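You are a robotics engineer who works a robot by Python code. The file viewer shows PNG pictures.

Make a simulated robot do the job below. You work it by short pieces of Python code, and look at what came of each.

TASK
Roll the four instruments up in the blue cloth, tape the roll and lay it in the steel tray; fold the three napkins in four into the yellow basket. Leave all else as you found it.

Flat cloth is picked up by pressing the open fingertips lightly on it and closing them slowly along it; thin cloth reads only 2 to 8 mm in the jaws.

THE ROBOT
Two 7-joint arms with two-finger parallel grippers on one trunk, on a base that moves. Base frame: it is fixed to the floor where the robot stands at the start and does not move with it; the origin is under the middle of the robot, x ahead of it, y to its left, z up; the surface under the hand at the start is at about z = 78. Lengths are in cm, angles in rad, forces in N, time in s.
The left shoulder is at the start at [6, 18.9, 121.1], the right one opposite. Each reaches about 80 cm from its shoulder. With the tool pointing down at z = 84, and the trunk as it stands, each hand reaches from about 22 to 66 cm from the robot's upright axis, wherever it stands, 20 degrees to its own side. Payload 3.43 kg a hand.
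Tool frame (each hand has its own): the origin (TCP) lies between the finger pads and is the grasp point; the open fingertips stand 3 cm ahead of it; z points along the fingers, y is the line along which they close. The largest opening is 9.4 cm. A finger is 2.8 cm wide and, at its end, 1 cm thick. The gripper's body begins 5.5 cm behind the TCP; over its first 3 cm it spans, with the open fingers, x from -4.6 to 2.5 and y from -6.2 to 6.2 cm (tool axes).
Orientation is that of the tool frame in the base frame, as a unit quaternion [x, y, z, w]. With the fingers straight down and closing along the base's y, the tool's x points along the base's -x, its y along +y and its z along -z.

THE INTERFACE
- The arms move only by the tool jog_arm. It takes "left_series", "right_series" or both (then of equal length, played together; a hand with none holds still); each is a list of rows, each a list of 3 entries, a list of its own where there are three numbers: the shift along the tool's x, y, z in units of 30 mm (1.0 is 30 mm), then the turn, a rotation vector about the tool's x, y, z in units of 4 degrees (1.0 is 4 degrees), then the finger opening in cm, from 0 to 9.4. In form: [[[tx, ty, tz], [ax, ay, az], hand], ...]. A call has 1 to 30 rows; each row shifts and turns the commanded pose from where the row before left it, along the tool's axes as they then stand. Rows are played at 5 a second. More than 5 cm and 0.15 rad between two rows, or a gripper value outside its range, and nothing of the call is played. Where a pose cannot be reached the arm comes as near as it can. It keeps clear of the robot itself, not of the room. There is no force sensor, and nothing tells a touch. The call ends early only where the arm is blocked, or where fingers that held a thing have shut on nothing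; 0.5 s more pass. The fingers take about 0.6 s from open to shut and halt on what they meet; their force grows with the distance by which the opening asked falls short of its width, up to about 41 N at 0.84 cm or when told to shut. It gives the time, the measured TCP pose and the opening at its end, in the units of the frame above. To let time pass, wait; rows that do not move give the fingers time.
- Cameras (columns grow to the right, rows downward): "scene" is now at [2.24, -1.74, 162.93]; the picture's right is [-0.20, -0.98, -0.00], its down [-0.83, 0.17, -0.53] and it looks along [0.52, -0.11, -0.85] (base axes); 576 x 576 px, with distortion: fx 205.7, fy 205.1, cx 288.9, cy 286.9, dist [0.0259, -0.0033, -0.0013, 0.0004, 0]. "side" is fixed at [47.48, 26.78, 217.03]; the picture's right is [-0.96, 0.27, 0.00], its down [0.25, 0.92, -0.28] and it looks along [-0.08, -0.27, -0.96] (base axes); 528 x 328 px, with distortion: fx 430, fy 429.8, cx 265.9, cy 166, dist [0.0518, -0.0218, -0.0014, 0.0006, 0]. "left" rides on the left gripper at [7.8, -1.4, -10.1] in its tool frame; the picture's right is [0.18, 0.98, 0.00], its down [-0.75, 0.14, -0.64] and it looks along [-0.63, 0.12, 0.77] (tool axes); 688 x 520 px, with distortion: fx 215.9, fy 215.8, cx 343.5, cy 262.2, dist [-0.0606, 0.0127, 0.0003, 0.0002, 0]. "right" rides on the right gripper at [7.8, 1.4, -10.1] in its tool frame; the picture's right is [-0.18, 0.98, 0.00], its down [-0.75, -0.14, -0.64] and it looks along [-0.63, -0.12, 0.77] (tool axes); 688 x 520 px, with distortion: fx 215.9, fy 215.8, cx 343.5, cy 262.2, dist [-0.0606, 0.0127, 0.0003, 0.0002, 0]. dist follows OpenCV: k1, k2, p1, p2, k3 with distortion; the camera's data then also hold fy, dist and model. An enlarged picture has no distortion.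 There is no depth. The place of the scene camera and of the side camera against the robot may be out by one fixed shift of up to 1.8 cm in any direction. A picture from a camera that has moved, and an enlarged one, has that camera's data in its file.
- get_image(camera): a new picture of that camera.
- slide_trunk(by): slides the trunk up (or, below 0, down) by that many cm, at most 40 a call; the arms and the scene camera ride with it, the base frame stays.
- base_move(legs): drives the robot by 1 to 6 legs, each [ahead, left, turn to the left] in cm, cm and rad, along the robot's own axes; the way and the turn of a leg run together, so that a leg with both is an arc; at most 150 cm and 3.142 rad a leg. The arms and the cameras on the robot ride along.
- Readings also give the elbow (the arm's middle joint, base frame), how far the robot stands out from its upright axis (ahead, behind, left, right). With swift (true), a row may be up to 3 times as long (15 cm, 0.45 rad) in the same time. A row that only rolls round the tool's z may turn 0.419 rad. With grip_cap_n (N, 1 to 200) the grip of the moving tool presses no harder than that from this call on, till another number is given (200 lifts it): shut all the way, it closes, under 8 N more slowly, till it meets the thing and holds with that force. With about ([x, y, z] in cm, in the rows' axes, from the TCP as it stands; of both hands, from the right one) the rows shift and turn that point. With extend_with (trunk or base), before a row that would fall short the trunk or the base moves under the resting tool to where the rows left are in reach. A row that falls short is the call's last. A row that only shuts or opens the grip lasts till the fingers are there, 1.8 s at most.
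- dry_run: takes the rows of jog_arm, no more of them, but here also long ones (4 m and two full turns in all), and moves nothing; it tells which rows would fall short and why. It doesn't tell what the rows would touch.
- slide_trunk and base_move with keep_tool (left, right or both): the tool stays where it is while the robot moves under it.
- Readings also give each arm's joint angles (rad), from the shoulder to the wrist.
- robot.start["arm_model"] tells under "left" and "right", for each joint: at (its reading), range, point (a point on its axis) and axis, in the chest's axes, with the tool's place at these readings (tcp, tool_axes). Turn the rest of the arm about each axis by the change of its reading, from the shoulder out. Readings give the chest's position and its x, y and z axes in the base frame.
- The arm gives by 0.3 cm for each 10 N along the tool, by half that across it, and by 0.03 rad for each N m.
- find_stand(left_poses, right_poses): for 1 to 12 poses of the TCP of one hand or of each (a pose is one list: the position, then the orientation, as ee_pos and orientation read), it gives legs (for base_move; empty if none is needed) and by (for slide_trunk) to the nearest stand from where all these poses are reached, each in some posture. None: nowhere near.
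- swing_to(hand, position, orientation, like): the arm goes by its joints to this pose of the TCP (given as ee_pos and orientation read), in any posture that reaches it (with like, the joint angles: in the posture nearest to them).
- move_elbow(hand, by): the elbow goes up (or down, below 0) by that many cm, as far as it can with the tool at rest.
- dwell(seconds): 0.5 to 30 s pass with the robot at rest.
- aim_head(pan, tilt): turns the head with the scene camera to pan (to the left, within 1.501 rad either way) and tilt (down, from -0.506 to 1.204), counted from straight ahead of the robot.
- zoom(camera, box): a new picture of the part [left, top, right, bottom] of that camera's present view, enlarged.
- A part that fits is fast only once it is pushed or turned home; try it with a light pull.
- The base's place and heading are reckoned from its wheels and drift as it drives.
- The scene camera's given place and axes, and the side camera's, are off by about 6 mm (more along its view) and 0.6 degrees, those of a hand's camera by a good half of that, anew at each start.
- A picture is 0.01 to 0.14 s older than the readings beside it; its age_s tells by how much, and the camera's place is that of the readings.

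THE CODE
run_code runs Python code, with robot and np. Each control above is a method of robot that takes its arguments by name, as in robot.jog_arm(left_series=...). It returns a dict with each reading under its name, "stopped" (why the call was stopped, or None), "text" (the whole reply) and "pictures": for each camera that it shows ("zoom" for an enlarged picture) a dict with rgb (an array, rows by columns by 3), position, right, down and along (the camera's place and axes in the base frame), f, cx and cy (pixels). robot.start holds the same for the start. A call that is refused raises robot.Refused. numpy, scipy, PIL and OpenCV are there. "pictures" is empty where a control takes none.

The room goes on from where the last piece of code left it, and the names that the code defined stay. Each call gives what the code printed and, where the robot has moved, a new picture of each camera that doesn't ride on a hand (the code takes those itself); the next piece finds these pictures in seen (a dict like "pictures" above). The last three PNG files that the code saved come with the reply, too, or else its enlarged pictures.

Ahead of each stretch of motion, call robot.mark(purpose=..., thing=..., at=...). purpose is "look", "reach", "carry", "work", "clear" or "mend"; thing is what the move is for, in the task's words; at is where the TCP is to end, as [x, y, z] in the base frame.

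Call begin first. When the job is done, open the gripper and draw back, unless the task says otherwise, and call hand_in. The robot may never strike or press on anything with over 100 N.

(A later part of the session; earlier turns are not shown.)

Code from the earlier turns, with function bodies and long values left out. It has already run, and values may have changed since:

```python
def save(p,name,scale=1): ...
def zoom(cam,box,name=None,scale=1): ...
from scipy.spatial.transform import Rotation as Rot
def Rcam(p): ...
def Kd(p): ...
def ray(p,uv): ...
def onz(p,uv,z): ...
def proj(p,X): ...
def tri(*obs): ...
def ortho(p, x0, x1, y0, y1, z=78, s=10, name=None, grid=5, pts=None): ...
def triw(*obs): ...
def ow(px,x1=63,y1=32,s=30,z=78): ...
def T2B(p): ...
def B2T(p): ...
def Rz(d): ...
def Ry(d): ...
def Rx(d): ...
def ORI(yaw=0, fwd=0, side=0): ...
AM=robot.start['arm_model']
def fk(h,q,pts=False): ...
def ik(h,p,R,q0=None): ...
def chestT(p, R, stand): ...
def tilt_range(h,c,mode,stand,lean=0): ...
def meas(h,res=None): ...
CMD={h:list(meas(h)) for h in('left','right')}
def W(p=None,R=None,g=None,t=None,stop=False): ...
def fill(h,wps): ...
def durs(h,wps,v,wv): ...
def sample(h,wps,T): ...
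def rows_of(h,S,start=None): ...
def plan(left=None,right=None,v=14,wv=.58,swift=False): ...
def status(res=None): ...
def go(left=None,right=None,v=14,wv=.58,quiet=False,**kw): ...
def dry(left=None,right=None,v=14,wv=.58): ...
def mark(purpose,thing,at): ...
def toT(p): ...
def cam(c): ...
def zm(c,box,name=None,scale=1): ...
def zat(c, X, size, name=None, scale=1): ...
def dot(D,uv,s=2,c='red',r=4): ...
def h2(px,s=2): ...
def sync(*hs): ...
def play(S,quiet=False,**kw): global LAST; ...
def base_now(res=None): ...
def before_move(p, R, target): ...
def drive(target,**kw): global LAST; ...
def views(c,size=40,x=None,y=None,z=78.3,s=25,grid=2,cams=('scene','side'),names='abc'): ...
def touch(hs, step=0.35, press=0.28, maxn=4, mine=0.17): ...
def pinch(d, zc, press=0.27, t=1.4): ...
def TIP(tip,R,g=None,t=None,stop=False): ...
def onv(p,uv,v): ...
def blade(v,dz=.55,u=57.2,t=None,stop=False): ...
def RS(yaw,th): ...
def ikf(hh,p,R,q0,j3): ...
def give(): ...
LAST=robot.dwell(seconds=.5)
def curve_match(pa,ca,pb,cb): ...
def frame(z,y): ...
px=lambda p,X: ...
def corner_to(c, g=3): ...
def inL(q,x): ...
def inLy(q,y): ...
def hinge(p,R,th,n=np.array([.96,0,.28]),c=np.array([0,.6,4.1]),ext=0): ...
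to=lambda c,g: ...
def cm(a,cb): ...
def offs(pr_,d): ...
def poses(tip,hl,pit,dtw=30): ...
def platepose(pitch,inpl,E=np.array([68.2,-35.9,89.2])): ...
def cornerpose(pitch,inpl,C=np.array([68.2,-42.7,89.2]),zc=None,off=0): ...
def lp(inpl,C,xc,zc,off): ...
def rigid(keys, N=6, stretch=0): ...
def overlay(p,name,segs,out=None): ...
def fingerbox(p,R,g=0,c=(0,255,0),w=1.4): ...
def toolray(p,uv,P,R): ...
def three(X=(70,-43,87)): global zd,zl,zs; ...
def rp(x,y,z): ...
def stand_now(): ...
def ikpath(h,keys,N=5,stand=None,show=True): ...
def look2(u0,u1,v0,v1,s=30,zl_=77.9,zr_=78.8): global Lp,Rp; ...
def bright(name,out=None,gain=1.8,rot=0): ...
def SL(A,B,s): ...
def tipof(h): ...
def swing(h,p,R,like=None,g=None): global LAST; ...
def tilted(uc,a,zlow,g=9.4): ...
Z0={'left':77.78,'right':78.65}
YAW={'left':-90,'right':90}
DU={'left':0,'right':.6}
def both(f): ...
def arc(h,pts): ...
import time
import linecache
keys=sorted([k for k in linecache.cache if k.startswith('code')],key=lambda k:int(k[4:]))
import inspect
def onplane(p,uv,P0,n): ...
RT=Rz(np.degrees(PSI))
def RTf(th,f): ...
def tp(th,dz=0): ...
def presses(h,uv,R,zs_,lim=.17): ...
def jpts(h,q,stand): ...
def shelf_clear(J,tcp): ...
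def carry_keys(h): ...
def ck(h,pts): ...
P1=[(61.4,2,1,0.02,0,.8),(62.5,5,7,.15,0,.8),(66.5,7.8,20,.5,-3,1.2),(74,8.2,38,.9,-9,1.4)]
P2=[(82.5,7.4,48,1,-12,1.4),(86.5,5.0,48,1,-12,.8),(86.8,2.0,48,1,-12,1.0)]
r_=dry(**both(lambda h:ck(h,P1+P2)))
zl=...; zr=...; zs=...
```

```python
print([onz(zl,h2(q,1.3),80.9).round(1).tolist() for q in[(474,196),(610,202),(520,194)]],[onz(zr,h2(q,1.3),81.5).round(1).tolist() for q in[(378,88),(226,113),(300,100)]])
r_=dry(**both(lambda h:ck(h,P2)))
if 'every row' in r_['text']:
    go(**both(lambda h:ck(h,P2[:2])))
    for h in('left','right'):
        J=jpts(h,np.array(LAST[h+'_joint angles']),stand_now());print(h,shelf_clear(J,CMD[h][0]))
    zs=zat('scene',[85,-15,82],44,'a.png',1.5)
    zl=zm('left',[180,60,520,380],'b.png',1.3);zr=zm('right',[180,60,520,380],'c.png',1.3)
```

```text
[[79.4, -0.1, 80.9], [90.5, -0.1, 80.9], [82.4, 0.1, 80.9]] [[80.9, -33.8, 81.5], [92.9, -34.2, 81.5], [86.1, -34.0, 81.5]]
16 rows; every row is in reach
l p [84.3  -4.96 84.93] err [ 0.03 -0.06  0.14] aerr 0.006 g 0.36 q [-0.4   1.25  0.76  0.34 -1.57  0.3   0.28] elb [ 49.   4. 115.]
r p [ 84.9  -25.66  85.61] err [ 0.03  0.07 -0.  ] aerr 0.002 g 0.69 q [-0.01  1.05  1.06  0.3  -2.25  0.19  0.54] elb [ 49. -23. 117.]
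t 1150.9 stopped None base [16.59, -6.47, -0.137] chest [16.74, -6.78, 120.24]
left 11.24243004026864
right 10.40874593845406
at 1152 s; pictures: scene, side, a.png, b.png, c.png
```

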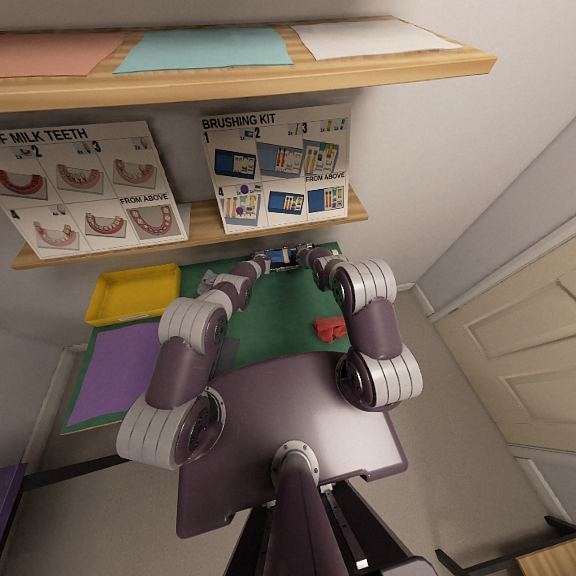

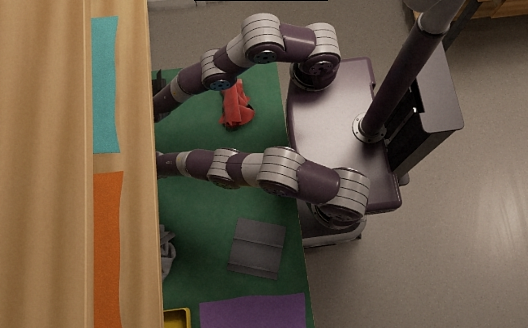

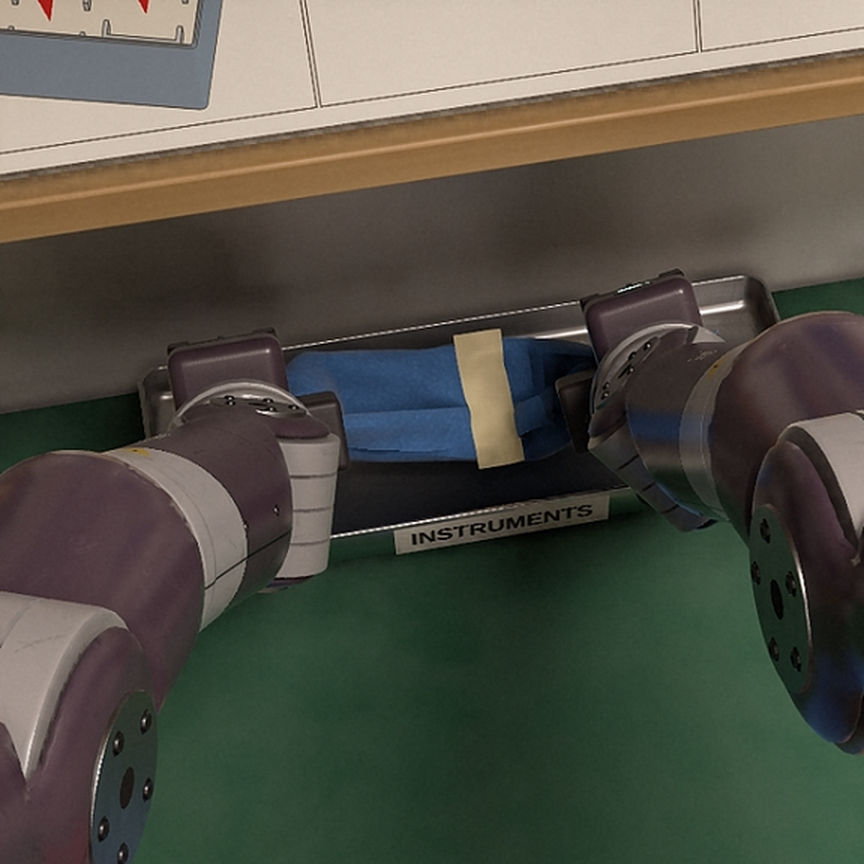

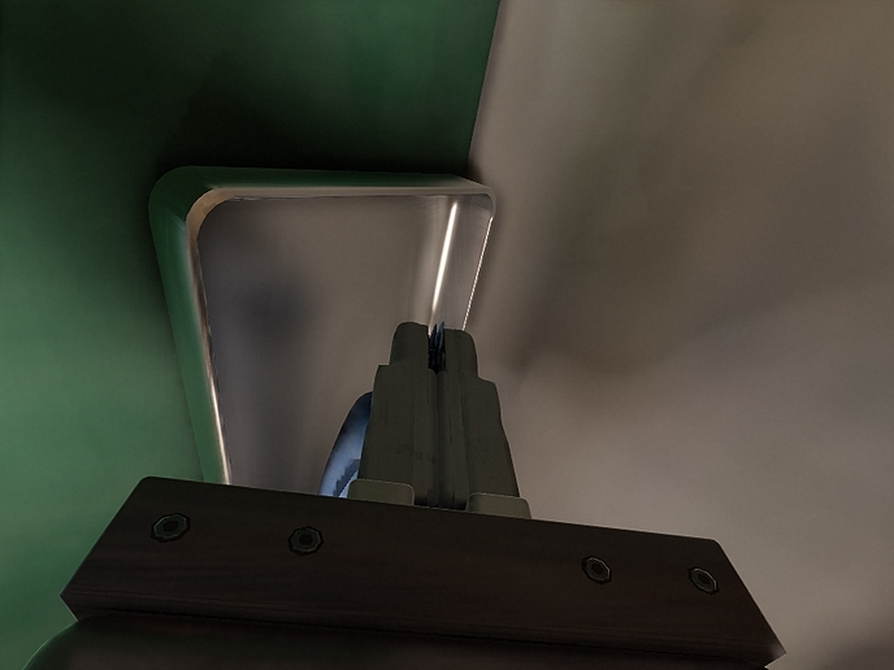

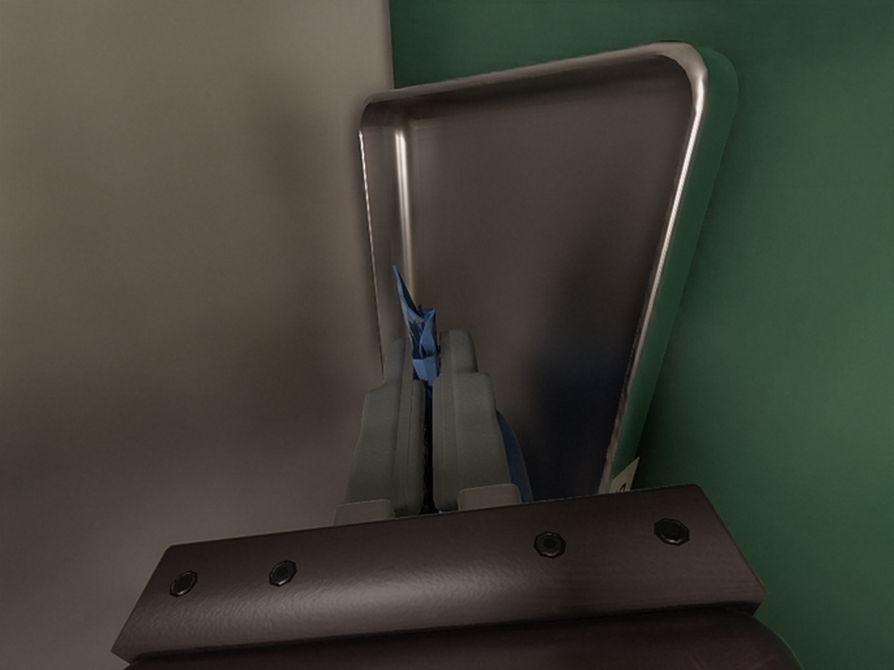

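```python
wps=both(lambda h:ck(h,[(86.9,3.2,48,1.03,-12,.6),(87.0,1.9,48,1.04,-12,.8)]))
r_=dry(**wps)
if 'every row' in r_['text']:
    go(**wps)
    zs=zat('scene',[85,-15,80],44,'a.png',1.5)
    zl=zm('left',[240,130,460,330],'b.png',1.3);zr=zm('right',[240,130,460,330],'c.png',1.3)
```

```text
7 rows; every row is in reach
l p [84.81 -5.28 81.84] err [ 0.04 -0.05  0.15] aerr 0.007 g 0.36 q [-0.41  1.44  0.59  0.3  -1.54  0.3   0.25] elb [ 49.   3. 112.]
r p [ 85.47 -25.99  82.56] err [0.1  0.07 0.05] aerr 0.005 g 0.69 q [-0.    1.22  0.95  0.24 -2.24  0.19  0.53] elb [ 49. -23. 114.]
t 1157.7 stopped None base [16.59, -6.47, -0.137] chest [16.74, -6.78, 120.24]
at 1158 s; pictures: scene, side, a.png, b.png, c.png
```

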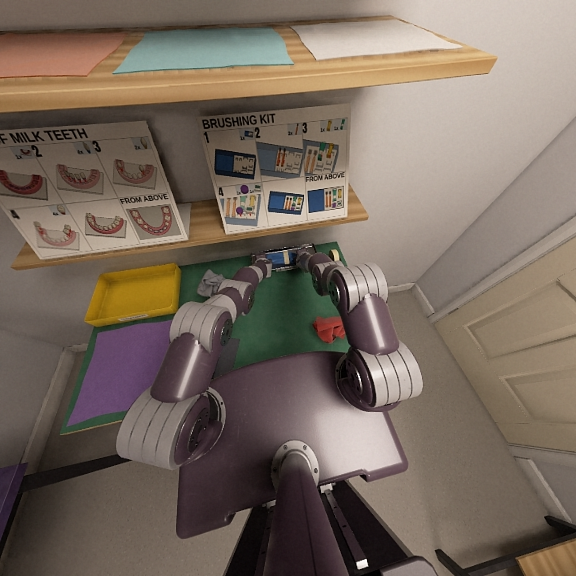

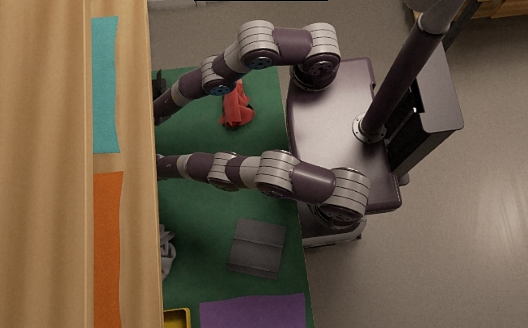

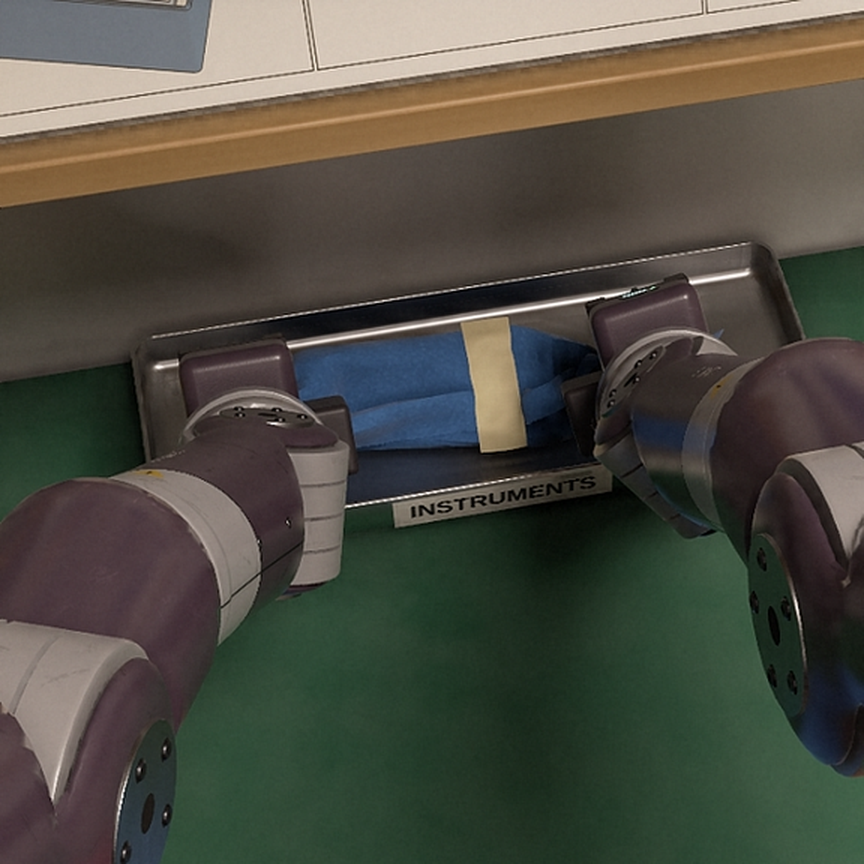

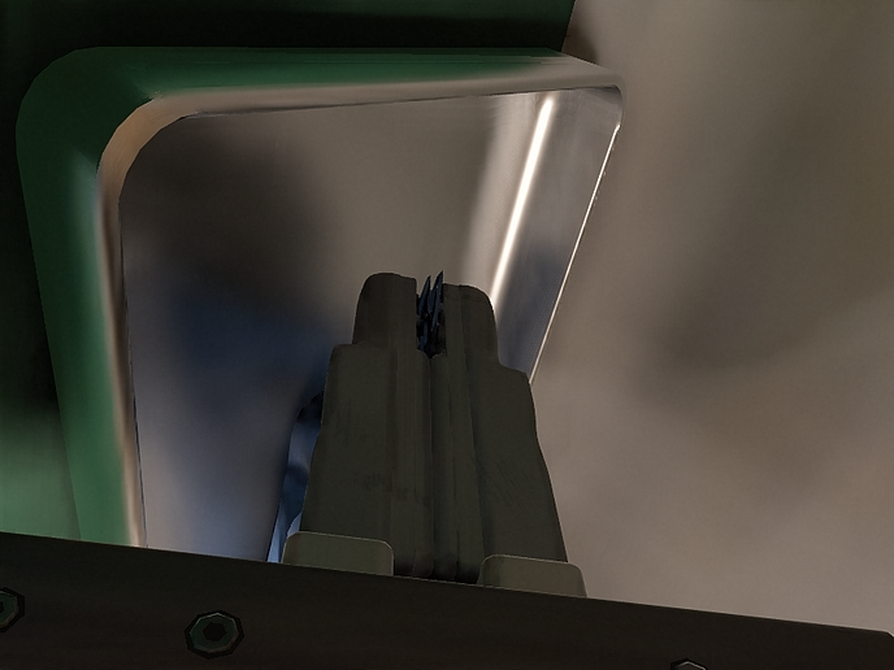

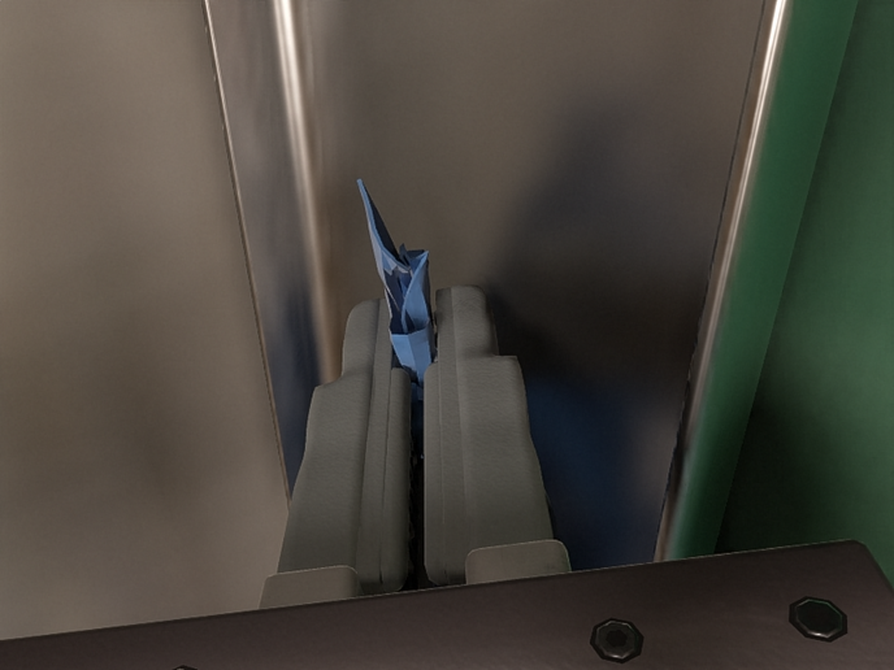

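```python
up=np.array([np.cos(np.radians(48)),0,np.sin(np.radians(48))])
def rel(h):
    p,R,_=CMD[h];sgn=1 if h=='left' else -1
    return [W(p+up*.55,None,2.2,t=.6),W(p+up*.75-3*R[:,2]+[0,.3*sgn,0],t=.8),W(p+up*1.2-10*R[:,2]+[0,.5*sgn,0],None,2.9,t=1.0)]
mark('clear','blue cloth roll',CMD['left'][0]-10*CMD['left'][1][:,2])
wps=both(rel);r_=dry(**wps)
if 'every row' in r_['text']:
    go(**wps)
    zs=zat('scene',[86,-17,80],40,'a.png',1.8)
    zl=zat('left',[86,-14,80],24,'b.png',1.5);zr=zat('right',[86,-20,80],22,'c.png',1.5);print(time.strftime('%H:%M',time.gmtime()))
```

```text
12 rows; every row is in reach
l p [78.1  -4.79 89.47] err [-0.04 -0.06  0.2 ] aerr 0.004 g 2.77 q [-0.46  0.79  1.33  0.28 -1.67  0.34  0.43] elb [ 44.   4. 121.]
r p [ 78.86 -25.13  89.93] err [ 0.12  0.04 -0.02] aerr 0.006 g 2.94 q [-0.02  0.61  1.55  0.29 -2.34  0.22  0.65] elb [ 44. -23. 122.]
t 1161.1 stopped None base [16.59, -6.47, -0.137] chest [16.68, -6.76, 120.82]
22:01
at 1161 s; pictures: scene, side, a.png, b.png, c.png
```

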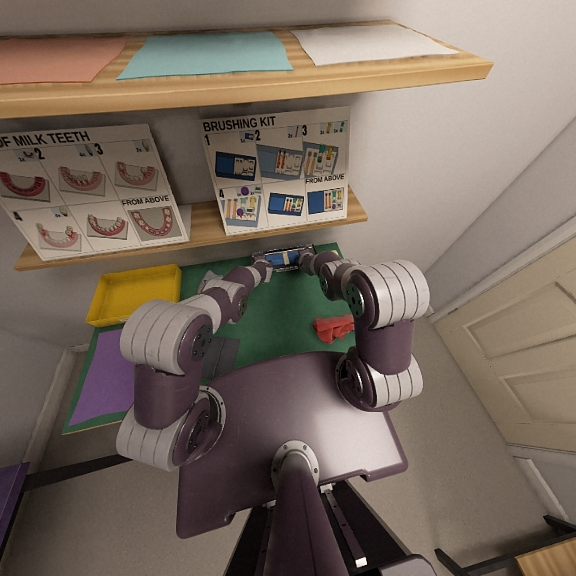

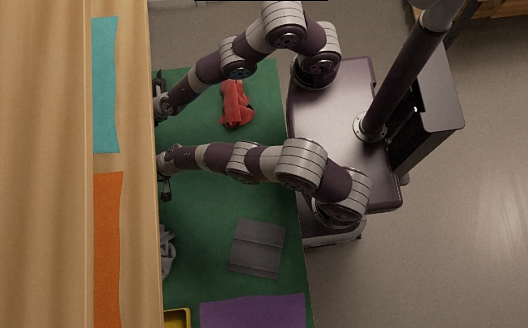

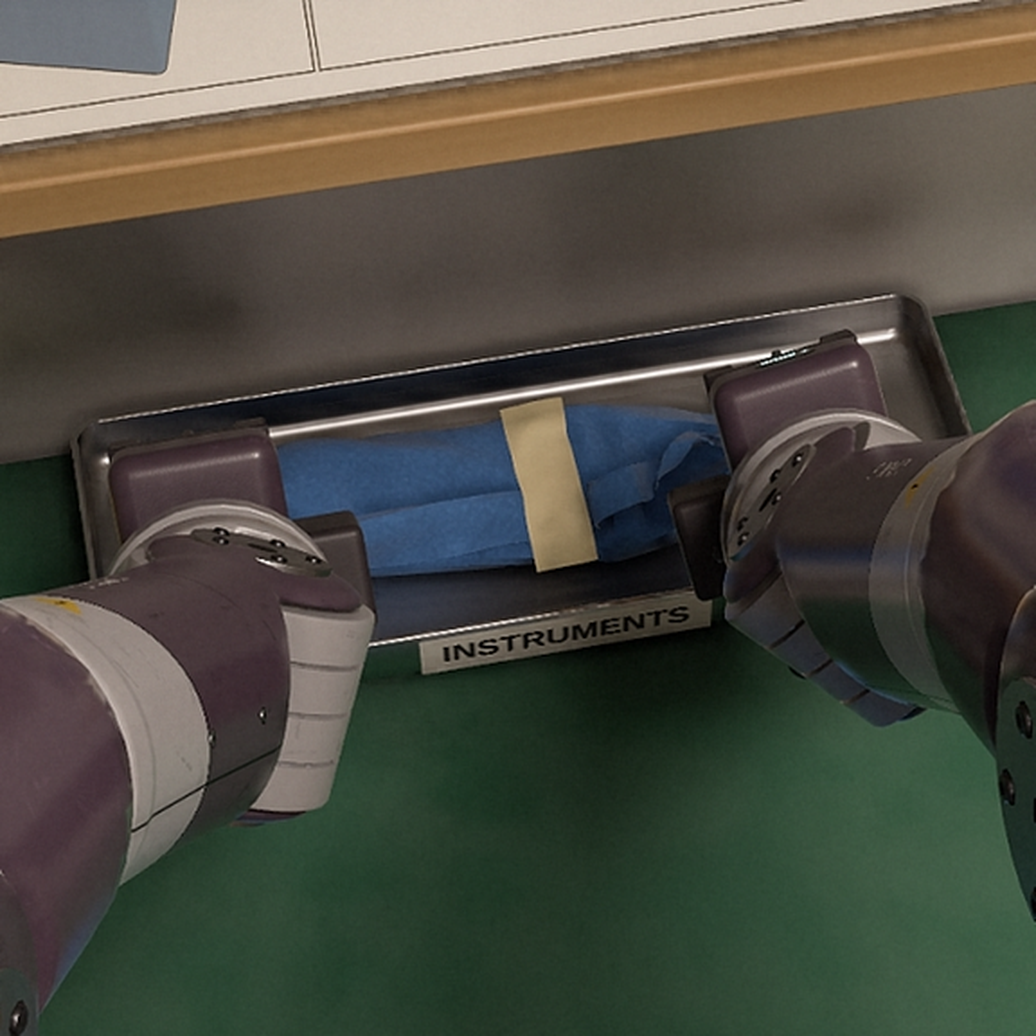

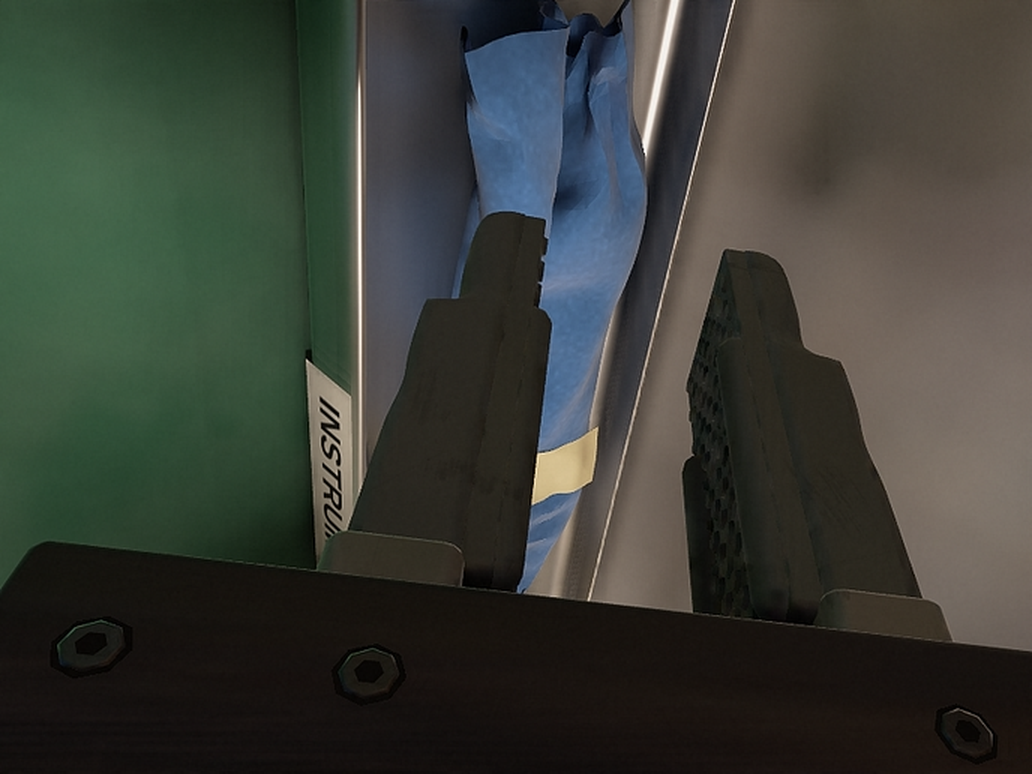

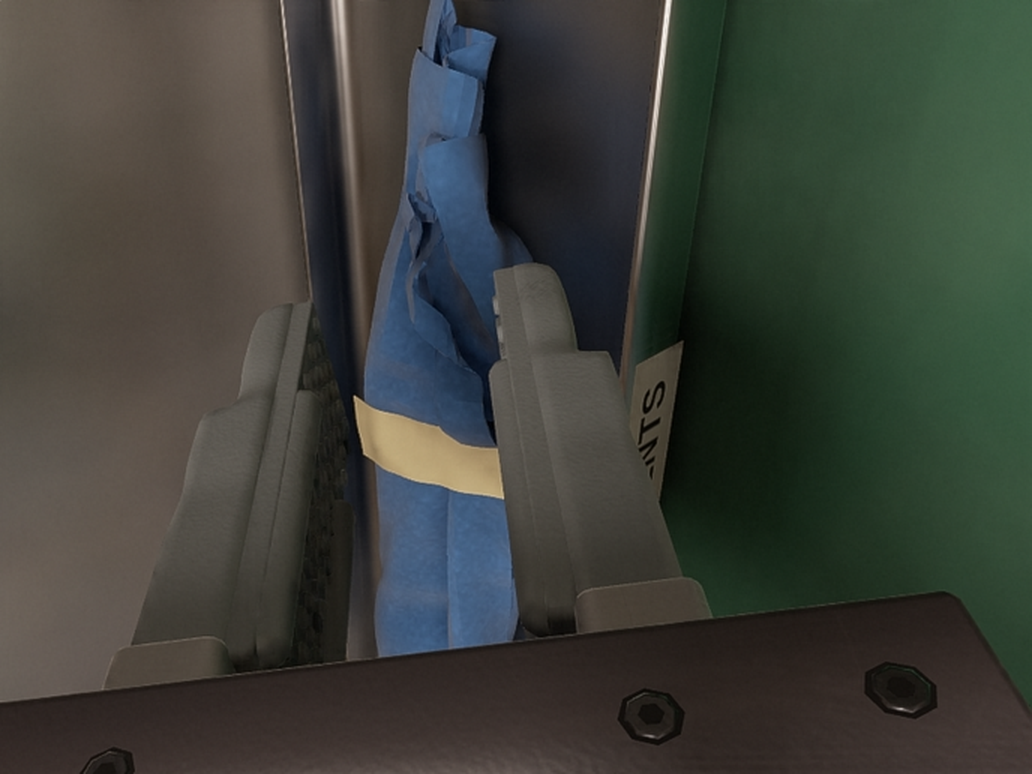

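```python
zat('right',[87.5,-18.8,81],7,'a.png',1.5);bright('a.png',gain=1.4)
pS=cam('scene');pD=cam('side')
zs=zat('scene',[46,-32,79],30);ortho(zs,30,62,-50,-14,z=79.5,s=26,name='b.png',grid=2)
zs=zat('scene',[70,40,79],70);ortho(zs,28,98,0,72,z=78.5,s=13,name='c.png',grid=5)
```

```text
at 1161 s; pictures: a.png, b.png, c.png
```

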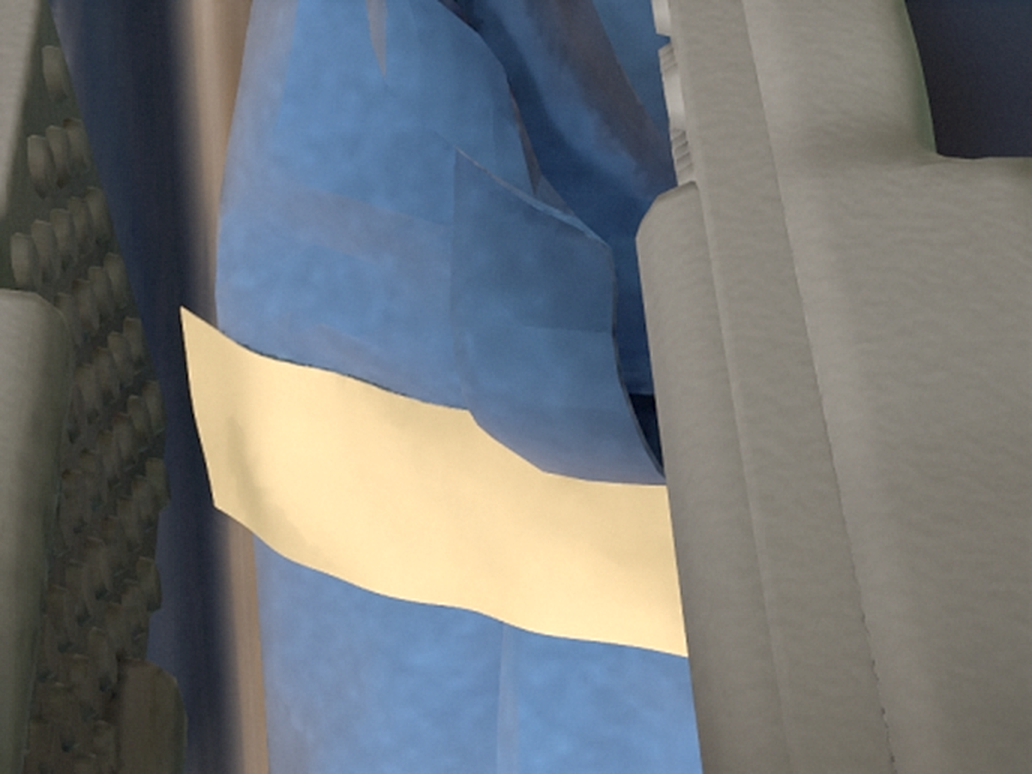

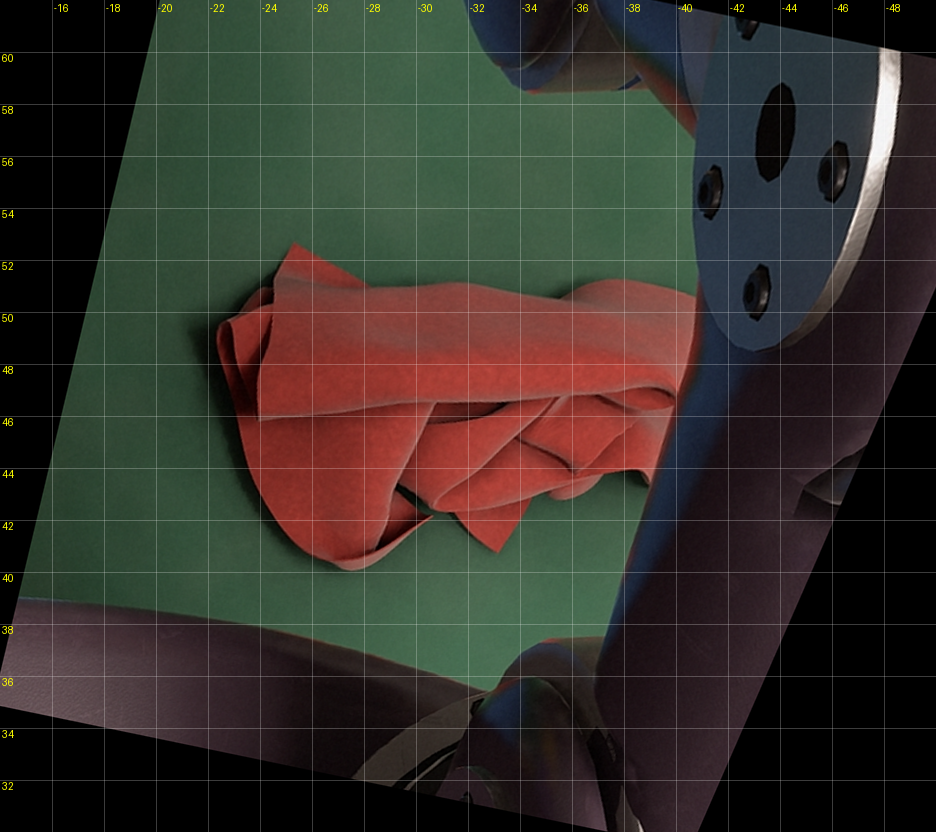

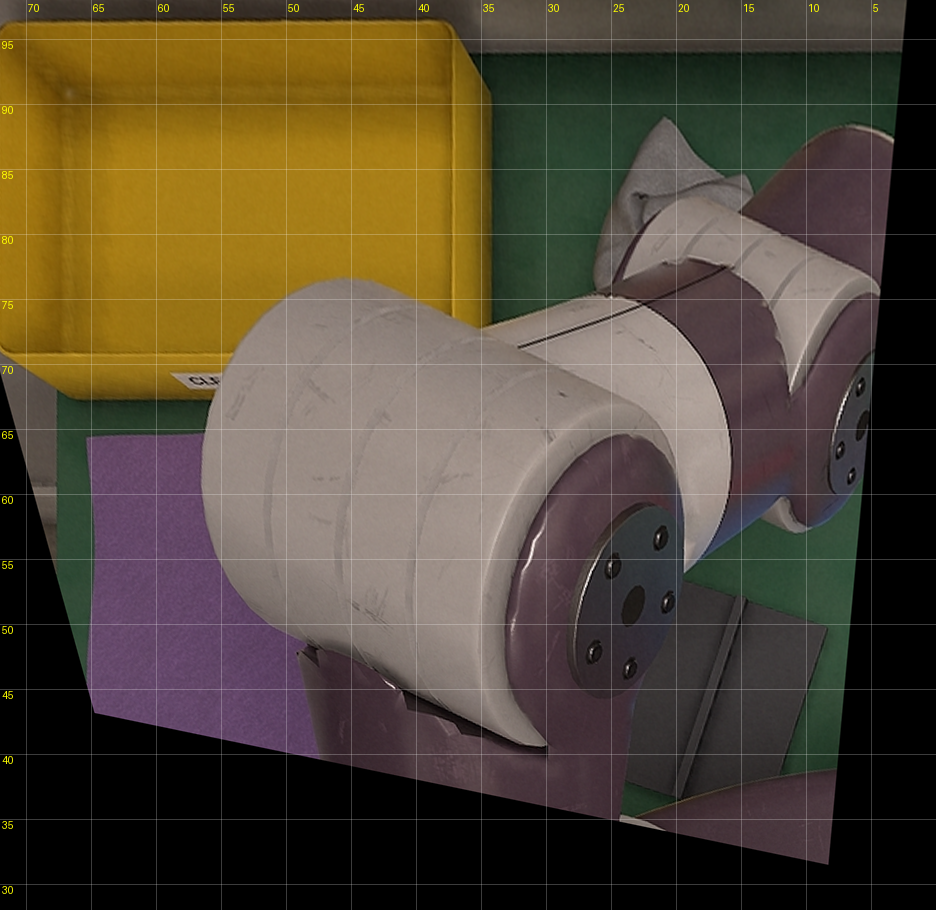

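```python
def pose7(p,R): return list(map(float,T2B(p)))+list(map(float,Rot.from_matrix(RT@R).as_quat()))
for z in (108,114,120,128):
    r=robot.find_stand(right_poses=[pose7([62,-18,z],ORI(90))],left_poses=[pose7([62,10,z],ORI(-90))]);print(z,r['text'][:200])
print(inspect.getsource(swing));print(np.round(AM['left']['range'],2).tolist());print(np.round(AM['right']['range'],2).tolist())
print(LAST['text'])
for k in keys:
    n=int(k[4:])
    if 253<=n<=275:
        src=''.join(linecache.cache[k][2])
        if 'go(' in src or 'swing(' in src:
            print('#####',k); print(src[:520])
```

```text
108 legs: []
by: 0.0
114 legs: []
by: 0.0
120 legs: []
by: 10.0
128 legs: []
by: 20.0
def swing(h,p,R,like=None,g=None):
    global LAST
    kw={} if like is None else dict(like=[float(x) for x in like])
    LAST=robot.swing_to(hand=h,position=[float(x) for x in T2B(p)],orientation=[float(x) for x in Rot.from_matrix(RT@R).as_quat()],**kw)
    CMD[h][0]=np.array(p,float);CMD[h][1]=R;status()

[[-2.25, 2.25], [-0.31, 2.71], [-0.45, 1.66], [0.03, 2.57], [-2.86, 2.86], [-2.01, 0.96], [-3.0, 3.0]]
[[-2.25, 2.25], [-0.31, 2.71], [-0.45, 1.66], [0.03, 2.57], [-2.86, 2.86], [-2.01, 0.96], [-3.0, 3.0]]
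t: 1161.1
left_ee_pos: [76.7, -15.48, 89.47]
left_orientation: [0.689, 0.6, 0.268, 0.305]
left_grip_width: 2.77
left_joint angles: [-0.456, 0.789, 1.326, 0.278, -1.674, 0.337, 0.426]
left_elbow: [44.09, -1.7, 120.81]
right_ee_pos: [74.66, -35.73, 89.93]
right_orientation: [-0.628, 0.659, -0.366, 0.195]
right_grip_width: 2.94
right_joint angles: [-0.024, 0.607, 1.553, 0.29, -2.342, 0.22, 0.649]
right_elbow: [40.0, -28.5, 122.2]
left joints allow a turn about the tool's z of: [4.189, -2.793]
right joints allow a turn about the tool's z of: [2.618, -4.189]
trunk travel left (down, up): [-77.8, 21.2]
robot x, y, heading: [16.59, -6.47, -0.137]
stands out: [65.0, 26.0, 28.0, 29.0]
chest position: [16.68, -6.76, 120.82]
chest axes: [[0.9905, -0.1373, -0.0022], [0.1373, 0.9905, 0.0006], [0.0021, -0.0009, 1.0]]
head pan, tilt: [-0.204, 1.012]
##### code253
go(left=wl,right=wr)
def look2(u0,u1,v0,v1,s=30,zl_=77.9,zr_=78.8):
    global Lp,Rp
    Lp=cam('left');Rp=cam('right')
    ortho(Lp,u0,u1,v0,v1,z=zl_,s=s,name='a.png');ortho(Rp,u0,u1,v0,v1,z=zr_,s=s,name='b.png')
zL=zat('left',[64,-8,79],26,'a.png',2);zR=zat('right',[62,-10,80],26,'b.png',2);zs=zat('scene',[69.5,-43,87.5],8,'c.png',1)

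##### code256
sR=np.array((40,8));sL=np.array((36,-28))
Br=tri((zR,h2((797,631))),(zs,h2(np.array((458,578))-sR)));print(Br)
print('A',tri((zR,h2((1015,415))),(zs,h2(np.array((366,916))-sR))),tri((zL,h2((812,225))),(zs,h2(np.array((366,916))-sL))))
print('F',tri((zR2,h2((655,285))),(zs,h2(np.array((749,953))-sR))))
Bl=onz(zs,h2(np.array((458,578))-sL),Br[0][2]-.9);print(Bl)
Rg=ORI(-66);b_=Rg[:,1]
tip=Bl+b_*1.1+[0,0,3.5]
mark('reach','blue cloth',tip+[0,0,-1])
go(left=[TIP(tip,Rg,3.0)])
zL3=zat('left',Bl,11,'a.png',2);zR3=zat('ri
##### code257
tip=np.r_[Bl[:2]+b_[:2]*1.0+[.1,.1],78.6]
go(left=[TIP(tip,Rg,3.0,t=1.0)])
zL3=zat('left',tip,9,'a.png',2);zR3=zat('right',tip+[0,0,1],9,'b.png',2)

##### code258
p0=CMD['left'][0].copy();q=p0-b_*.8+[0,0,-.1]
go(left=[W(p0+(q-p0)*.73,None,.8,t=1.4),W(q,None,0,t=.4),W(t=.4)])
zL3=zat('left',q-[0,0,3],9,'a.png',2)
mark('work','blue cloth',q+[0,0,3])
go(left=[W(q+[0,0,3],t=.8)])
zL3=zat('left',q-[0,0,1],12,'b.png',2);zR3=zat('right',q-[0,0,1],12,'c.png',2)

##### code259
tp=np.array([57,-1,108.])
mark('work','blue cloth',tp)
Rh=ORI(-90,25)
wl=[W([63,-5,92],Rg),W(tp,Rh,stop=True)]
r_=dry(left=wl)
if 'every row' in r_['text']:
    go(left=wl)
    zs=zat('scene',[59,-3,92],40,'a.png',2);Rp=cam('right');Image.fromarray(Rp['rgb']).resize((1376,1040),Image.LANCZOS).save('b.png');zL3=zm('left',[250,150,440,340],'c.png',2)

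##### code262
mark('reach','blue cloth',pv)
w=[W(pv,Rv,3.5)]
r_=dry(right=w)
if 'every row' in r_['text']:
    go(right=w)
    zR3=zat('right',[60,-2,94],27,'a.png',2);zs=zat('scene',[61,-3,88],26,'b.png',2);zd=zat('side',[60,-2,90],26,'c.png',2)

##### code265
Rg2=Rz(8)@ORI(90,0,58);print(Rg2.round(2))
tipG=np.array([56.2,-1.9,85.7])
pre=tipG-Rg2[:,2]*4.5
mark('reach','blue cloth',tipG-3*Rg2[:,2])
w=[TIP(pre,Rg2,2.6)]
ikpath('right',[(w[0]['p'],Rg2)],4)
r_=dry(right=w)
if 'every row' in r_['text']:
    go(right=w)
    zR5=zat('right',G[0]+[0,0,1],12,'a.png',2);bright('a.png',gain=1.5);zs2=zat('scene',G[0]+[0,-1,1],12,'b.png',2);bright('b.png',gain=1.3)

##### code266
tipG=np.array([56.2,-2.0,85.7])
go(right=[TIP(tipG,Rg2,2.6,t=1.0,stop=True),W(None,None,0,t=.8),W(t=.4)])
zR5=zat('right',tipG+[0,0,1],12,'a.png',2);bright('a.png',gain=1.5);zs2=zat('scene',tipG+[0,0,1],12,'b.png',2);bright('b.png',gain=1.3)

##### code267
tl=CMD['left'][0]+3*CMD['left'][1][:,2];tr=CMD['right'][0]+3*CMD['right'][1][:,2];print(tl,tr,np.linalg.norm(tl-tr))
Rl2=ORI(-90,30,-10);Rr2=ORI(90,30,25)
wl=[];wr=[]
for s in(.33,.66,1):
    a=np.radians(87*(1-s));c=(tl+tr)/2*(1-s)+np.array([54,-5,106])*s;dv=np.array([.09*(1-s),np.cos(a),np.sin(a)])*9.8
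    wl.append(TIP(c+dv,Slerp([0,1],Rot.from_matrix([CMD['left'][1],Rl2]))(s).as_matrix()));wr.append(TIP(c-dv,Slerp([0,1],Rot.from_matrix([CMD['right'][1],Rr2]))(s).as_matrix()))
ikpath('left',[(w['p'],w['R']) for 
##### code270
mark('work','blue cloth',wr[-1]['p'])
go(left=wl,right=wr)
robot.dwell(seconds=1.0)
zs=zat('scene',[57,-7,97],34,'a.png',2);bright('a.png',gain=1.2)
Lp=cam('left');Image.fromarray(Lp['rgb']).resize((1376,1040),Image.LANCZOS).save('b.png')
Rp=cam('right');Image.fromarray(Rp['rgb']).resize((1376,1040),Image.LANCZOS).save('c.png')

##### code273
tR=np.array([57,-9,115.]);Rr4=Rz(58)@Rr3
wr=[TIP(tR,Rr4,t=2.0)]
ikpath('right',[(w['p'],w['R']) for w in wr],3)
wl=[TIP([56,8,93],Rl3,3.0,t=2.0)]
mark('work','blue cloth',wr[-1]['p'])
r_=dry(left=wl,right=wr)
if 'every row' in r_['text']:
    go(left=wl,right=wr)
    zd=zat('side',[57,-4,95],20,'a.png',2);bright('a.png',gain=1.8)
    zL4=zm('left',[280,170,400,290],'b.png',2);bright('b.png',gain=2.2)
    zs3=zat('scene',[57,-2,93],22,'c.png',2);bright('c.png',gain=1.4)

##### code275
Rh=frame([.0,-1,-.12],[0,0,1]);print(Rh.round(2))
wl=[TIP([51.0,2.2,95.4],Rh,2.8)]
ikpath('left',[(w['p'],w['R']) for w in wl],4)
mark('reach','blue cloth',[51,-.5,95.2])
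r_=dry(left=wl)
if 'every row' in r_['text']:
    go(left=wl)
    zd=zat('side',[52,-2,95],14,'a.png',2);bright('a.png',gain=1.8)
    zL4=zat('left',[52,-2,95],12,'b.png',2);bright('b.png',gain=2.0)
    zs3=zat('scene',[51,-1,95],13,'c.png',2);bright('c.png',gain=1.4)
at 1161 s; pictures: scene, side
```

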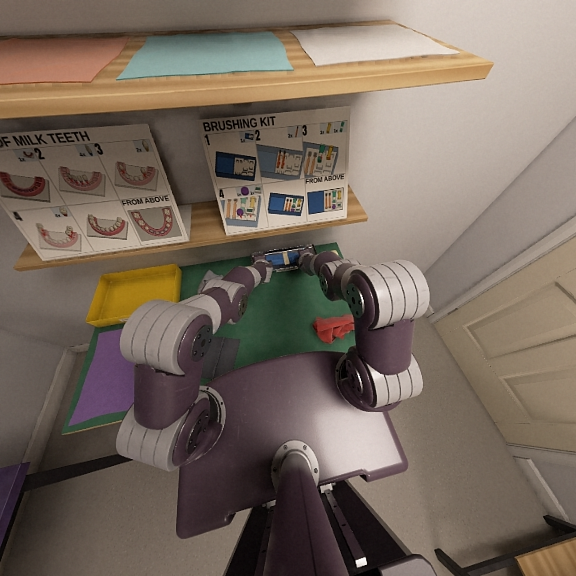

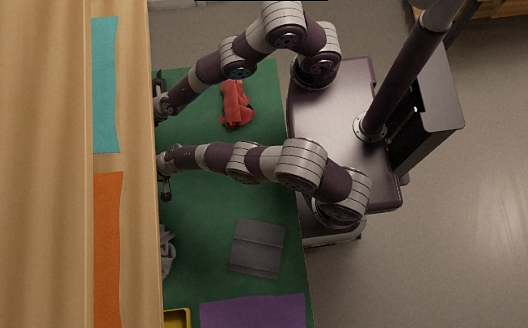

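```python
mark('reach','red napkin',[52,-22,92])
wl=[TIP([70,-5,91],ORI(-90,40),t=1.0),TIP([63,-8,92],ORI(-80,15),t=1.0),TIP([62,-9,91],ORI(-75,0),t=.8)]
wr=[TIP([70,-25,92],ORI(90,40,-5),t=1.0),TIP([60,-25,92],ORI(80,15),t=1.0),TIP([55,-26,91],ORI(70,0),t=.8)]
r_=dry(left=wl,right=wr)
if 'every row' in r_['text']:
    go(left=wl,right=wr)
    drive((7,-13,0))
    for h in CMD: CMD[h][2]=2.9
    zs=zat('scene',[46,-30,79],34,'a.png',1.6)
    Rp=zat('right',[46,-31,80],28,'b.png',1.6);Lp=zat('left',[47,-28,80],26,'c.png',1.6)
```

```text
14 rows; right hand would fall short: row 13, 14 (row 13: joint 5 at its end (1 is at the shoulder); short by 0.5 cm and 0.035 rad; another posture of the arm reaches the last pose; with extend_with the robot looks for a place from which the rows are in reach)
at 1161 s; pictures: scene, side
```

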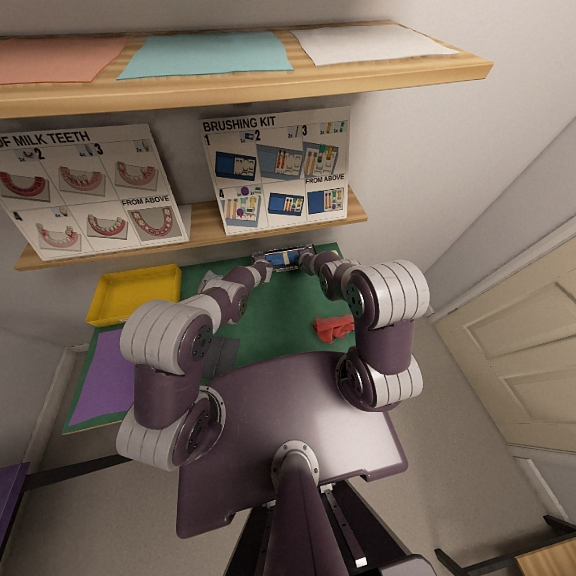

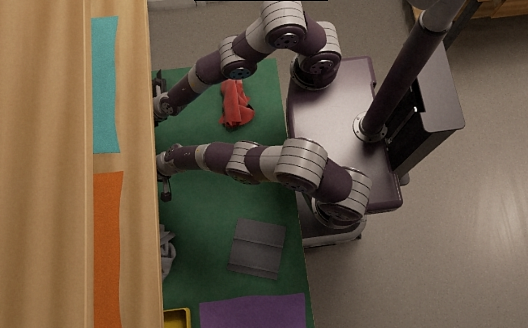

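```python
wl=[TIP([70,-5,91],ORI(-90,40,-4),t=1.0),TIP([64,-7,92],ORI(-80,12,-6),t=1.0),TIP([63,-8,91],ORI(-75,-3),t=.8)]
wr=[TIP([70,-25,92],ORI(90,38,-12),t=1.0),TIP([63,-25,92],ORI(80,12,-14),t=1.0),TIP([61,-26,91],ORI(70,-5,-2),t=.8)]
r_=dry(left=wl,right=wr)
if 'every row' in r_['text']:
    go(left=wl,right=wr)
    drive((7,-13,0))
    for h in CMD: CMD[h][2]=2.9
    zs=zat('scene',[46,-30,79],34,'a.png',1.6)
    Rp=zat('right',[46,-31,80],28,'b.png',1.6);Lp=zat('left',[47,-28,80],26,'c.png',1.6)
```

```text
14 rows; every row is in reach
l p [63.21 -8.04 94.13] err [ 0.06 -0.04  0.13] aerr 0.004 g 2.77 q [-0.5   0.97  0.05  1.52  0.04  0.64 -0.84] elb [ 48.   1. 135.]
r p [ 61.33 -25.83  93.9 ] err [ 0.07  0.07 -0.09] aerr 0.005 g 2.94 q [ 0.05  0.92 -0.08  1.94 -0.09  0.45 -1.19] elb [ 50. -24. 138.]
t 1165.1 stopped None base [16.59, -6.47, -0.137] chest [16.69, -6.79, 120.84]
base now [ 6.4620e+00 -1.3682e+01  2.0000e-03] None
l p [ 52.94 -16.91  94.08] err [0. 0. 0.] aerr 0.000 g 2.77 q [-0.5   0.97  0.05  1.52  0.04  0.64 -0.84] elb [ 38.  -8. 135.]
r p [ 51.08 -34.71  93.93] err [0. 0. 0.] aerr 0.000 g 2.94 q [ 0.05  0.92 -0.08  1.93 -0.09  0.45 -1.19] elb [ 40. -33. 138.]
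t 1167.0 stopped None base [4.52, -14.44, -0.136] chest [5.29, -14.2, 120.84]
at 1167 s; pictures: scene, side, a.png, b.png, c.png
```

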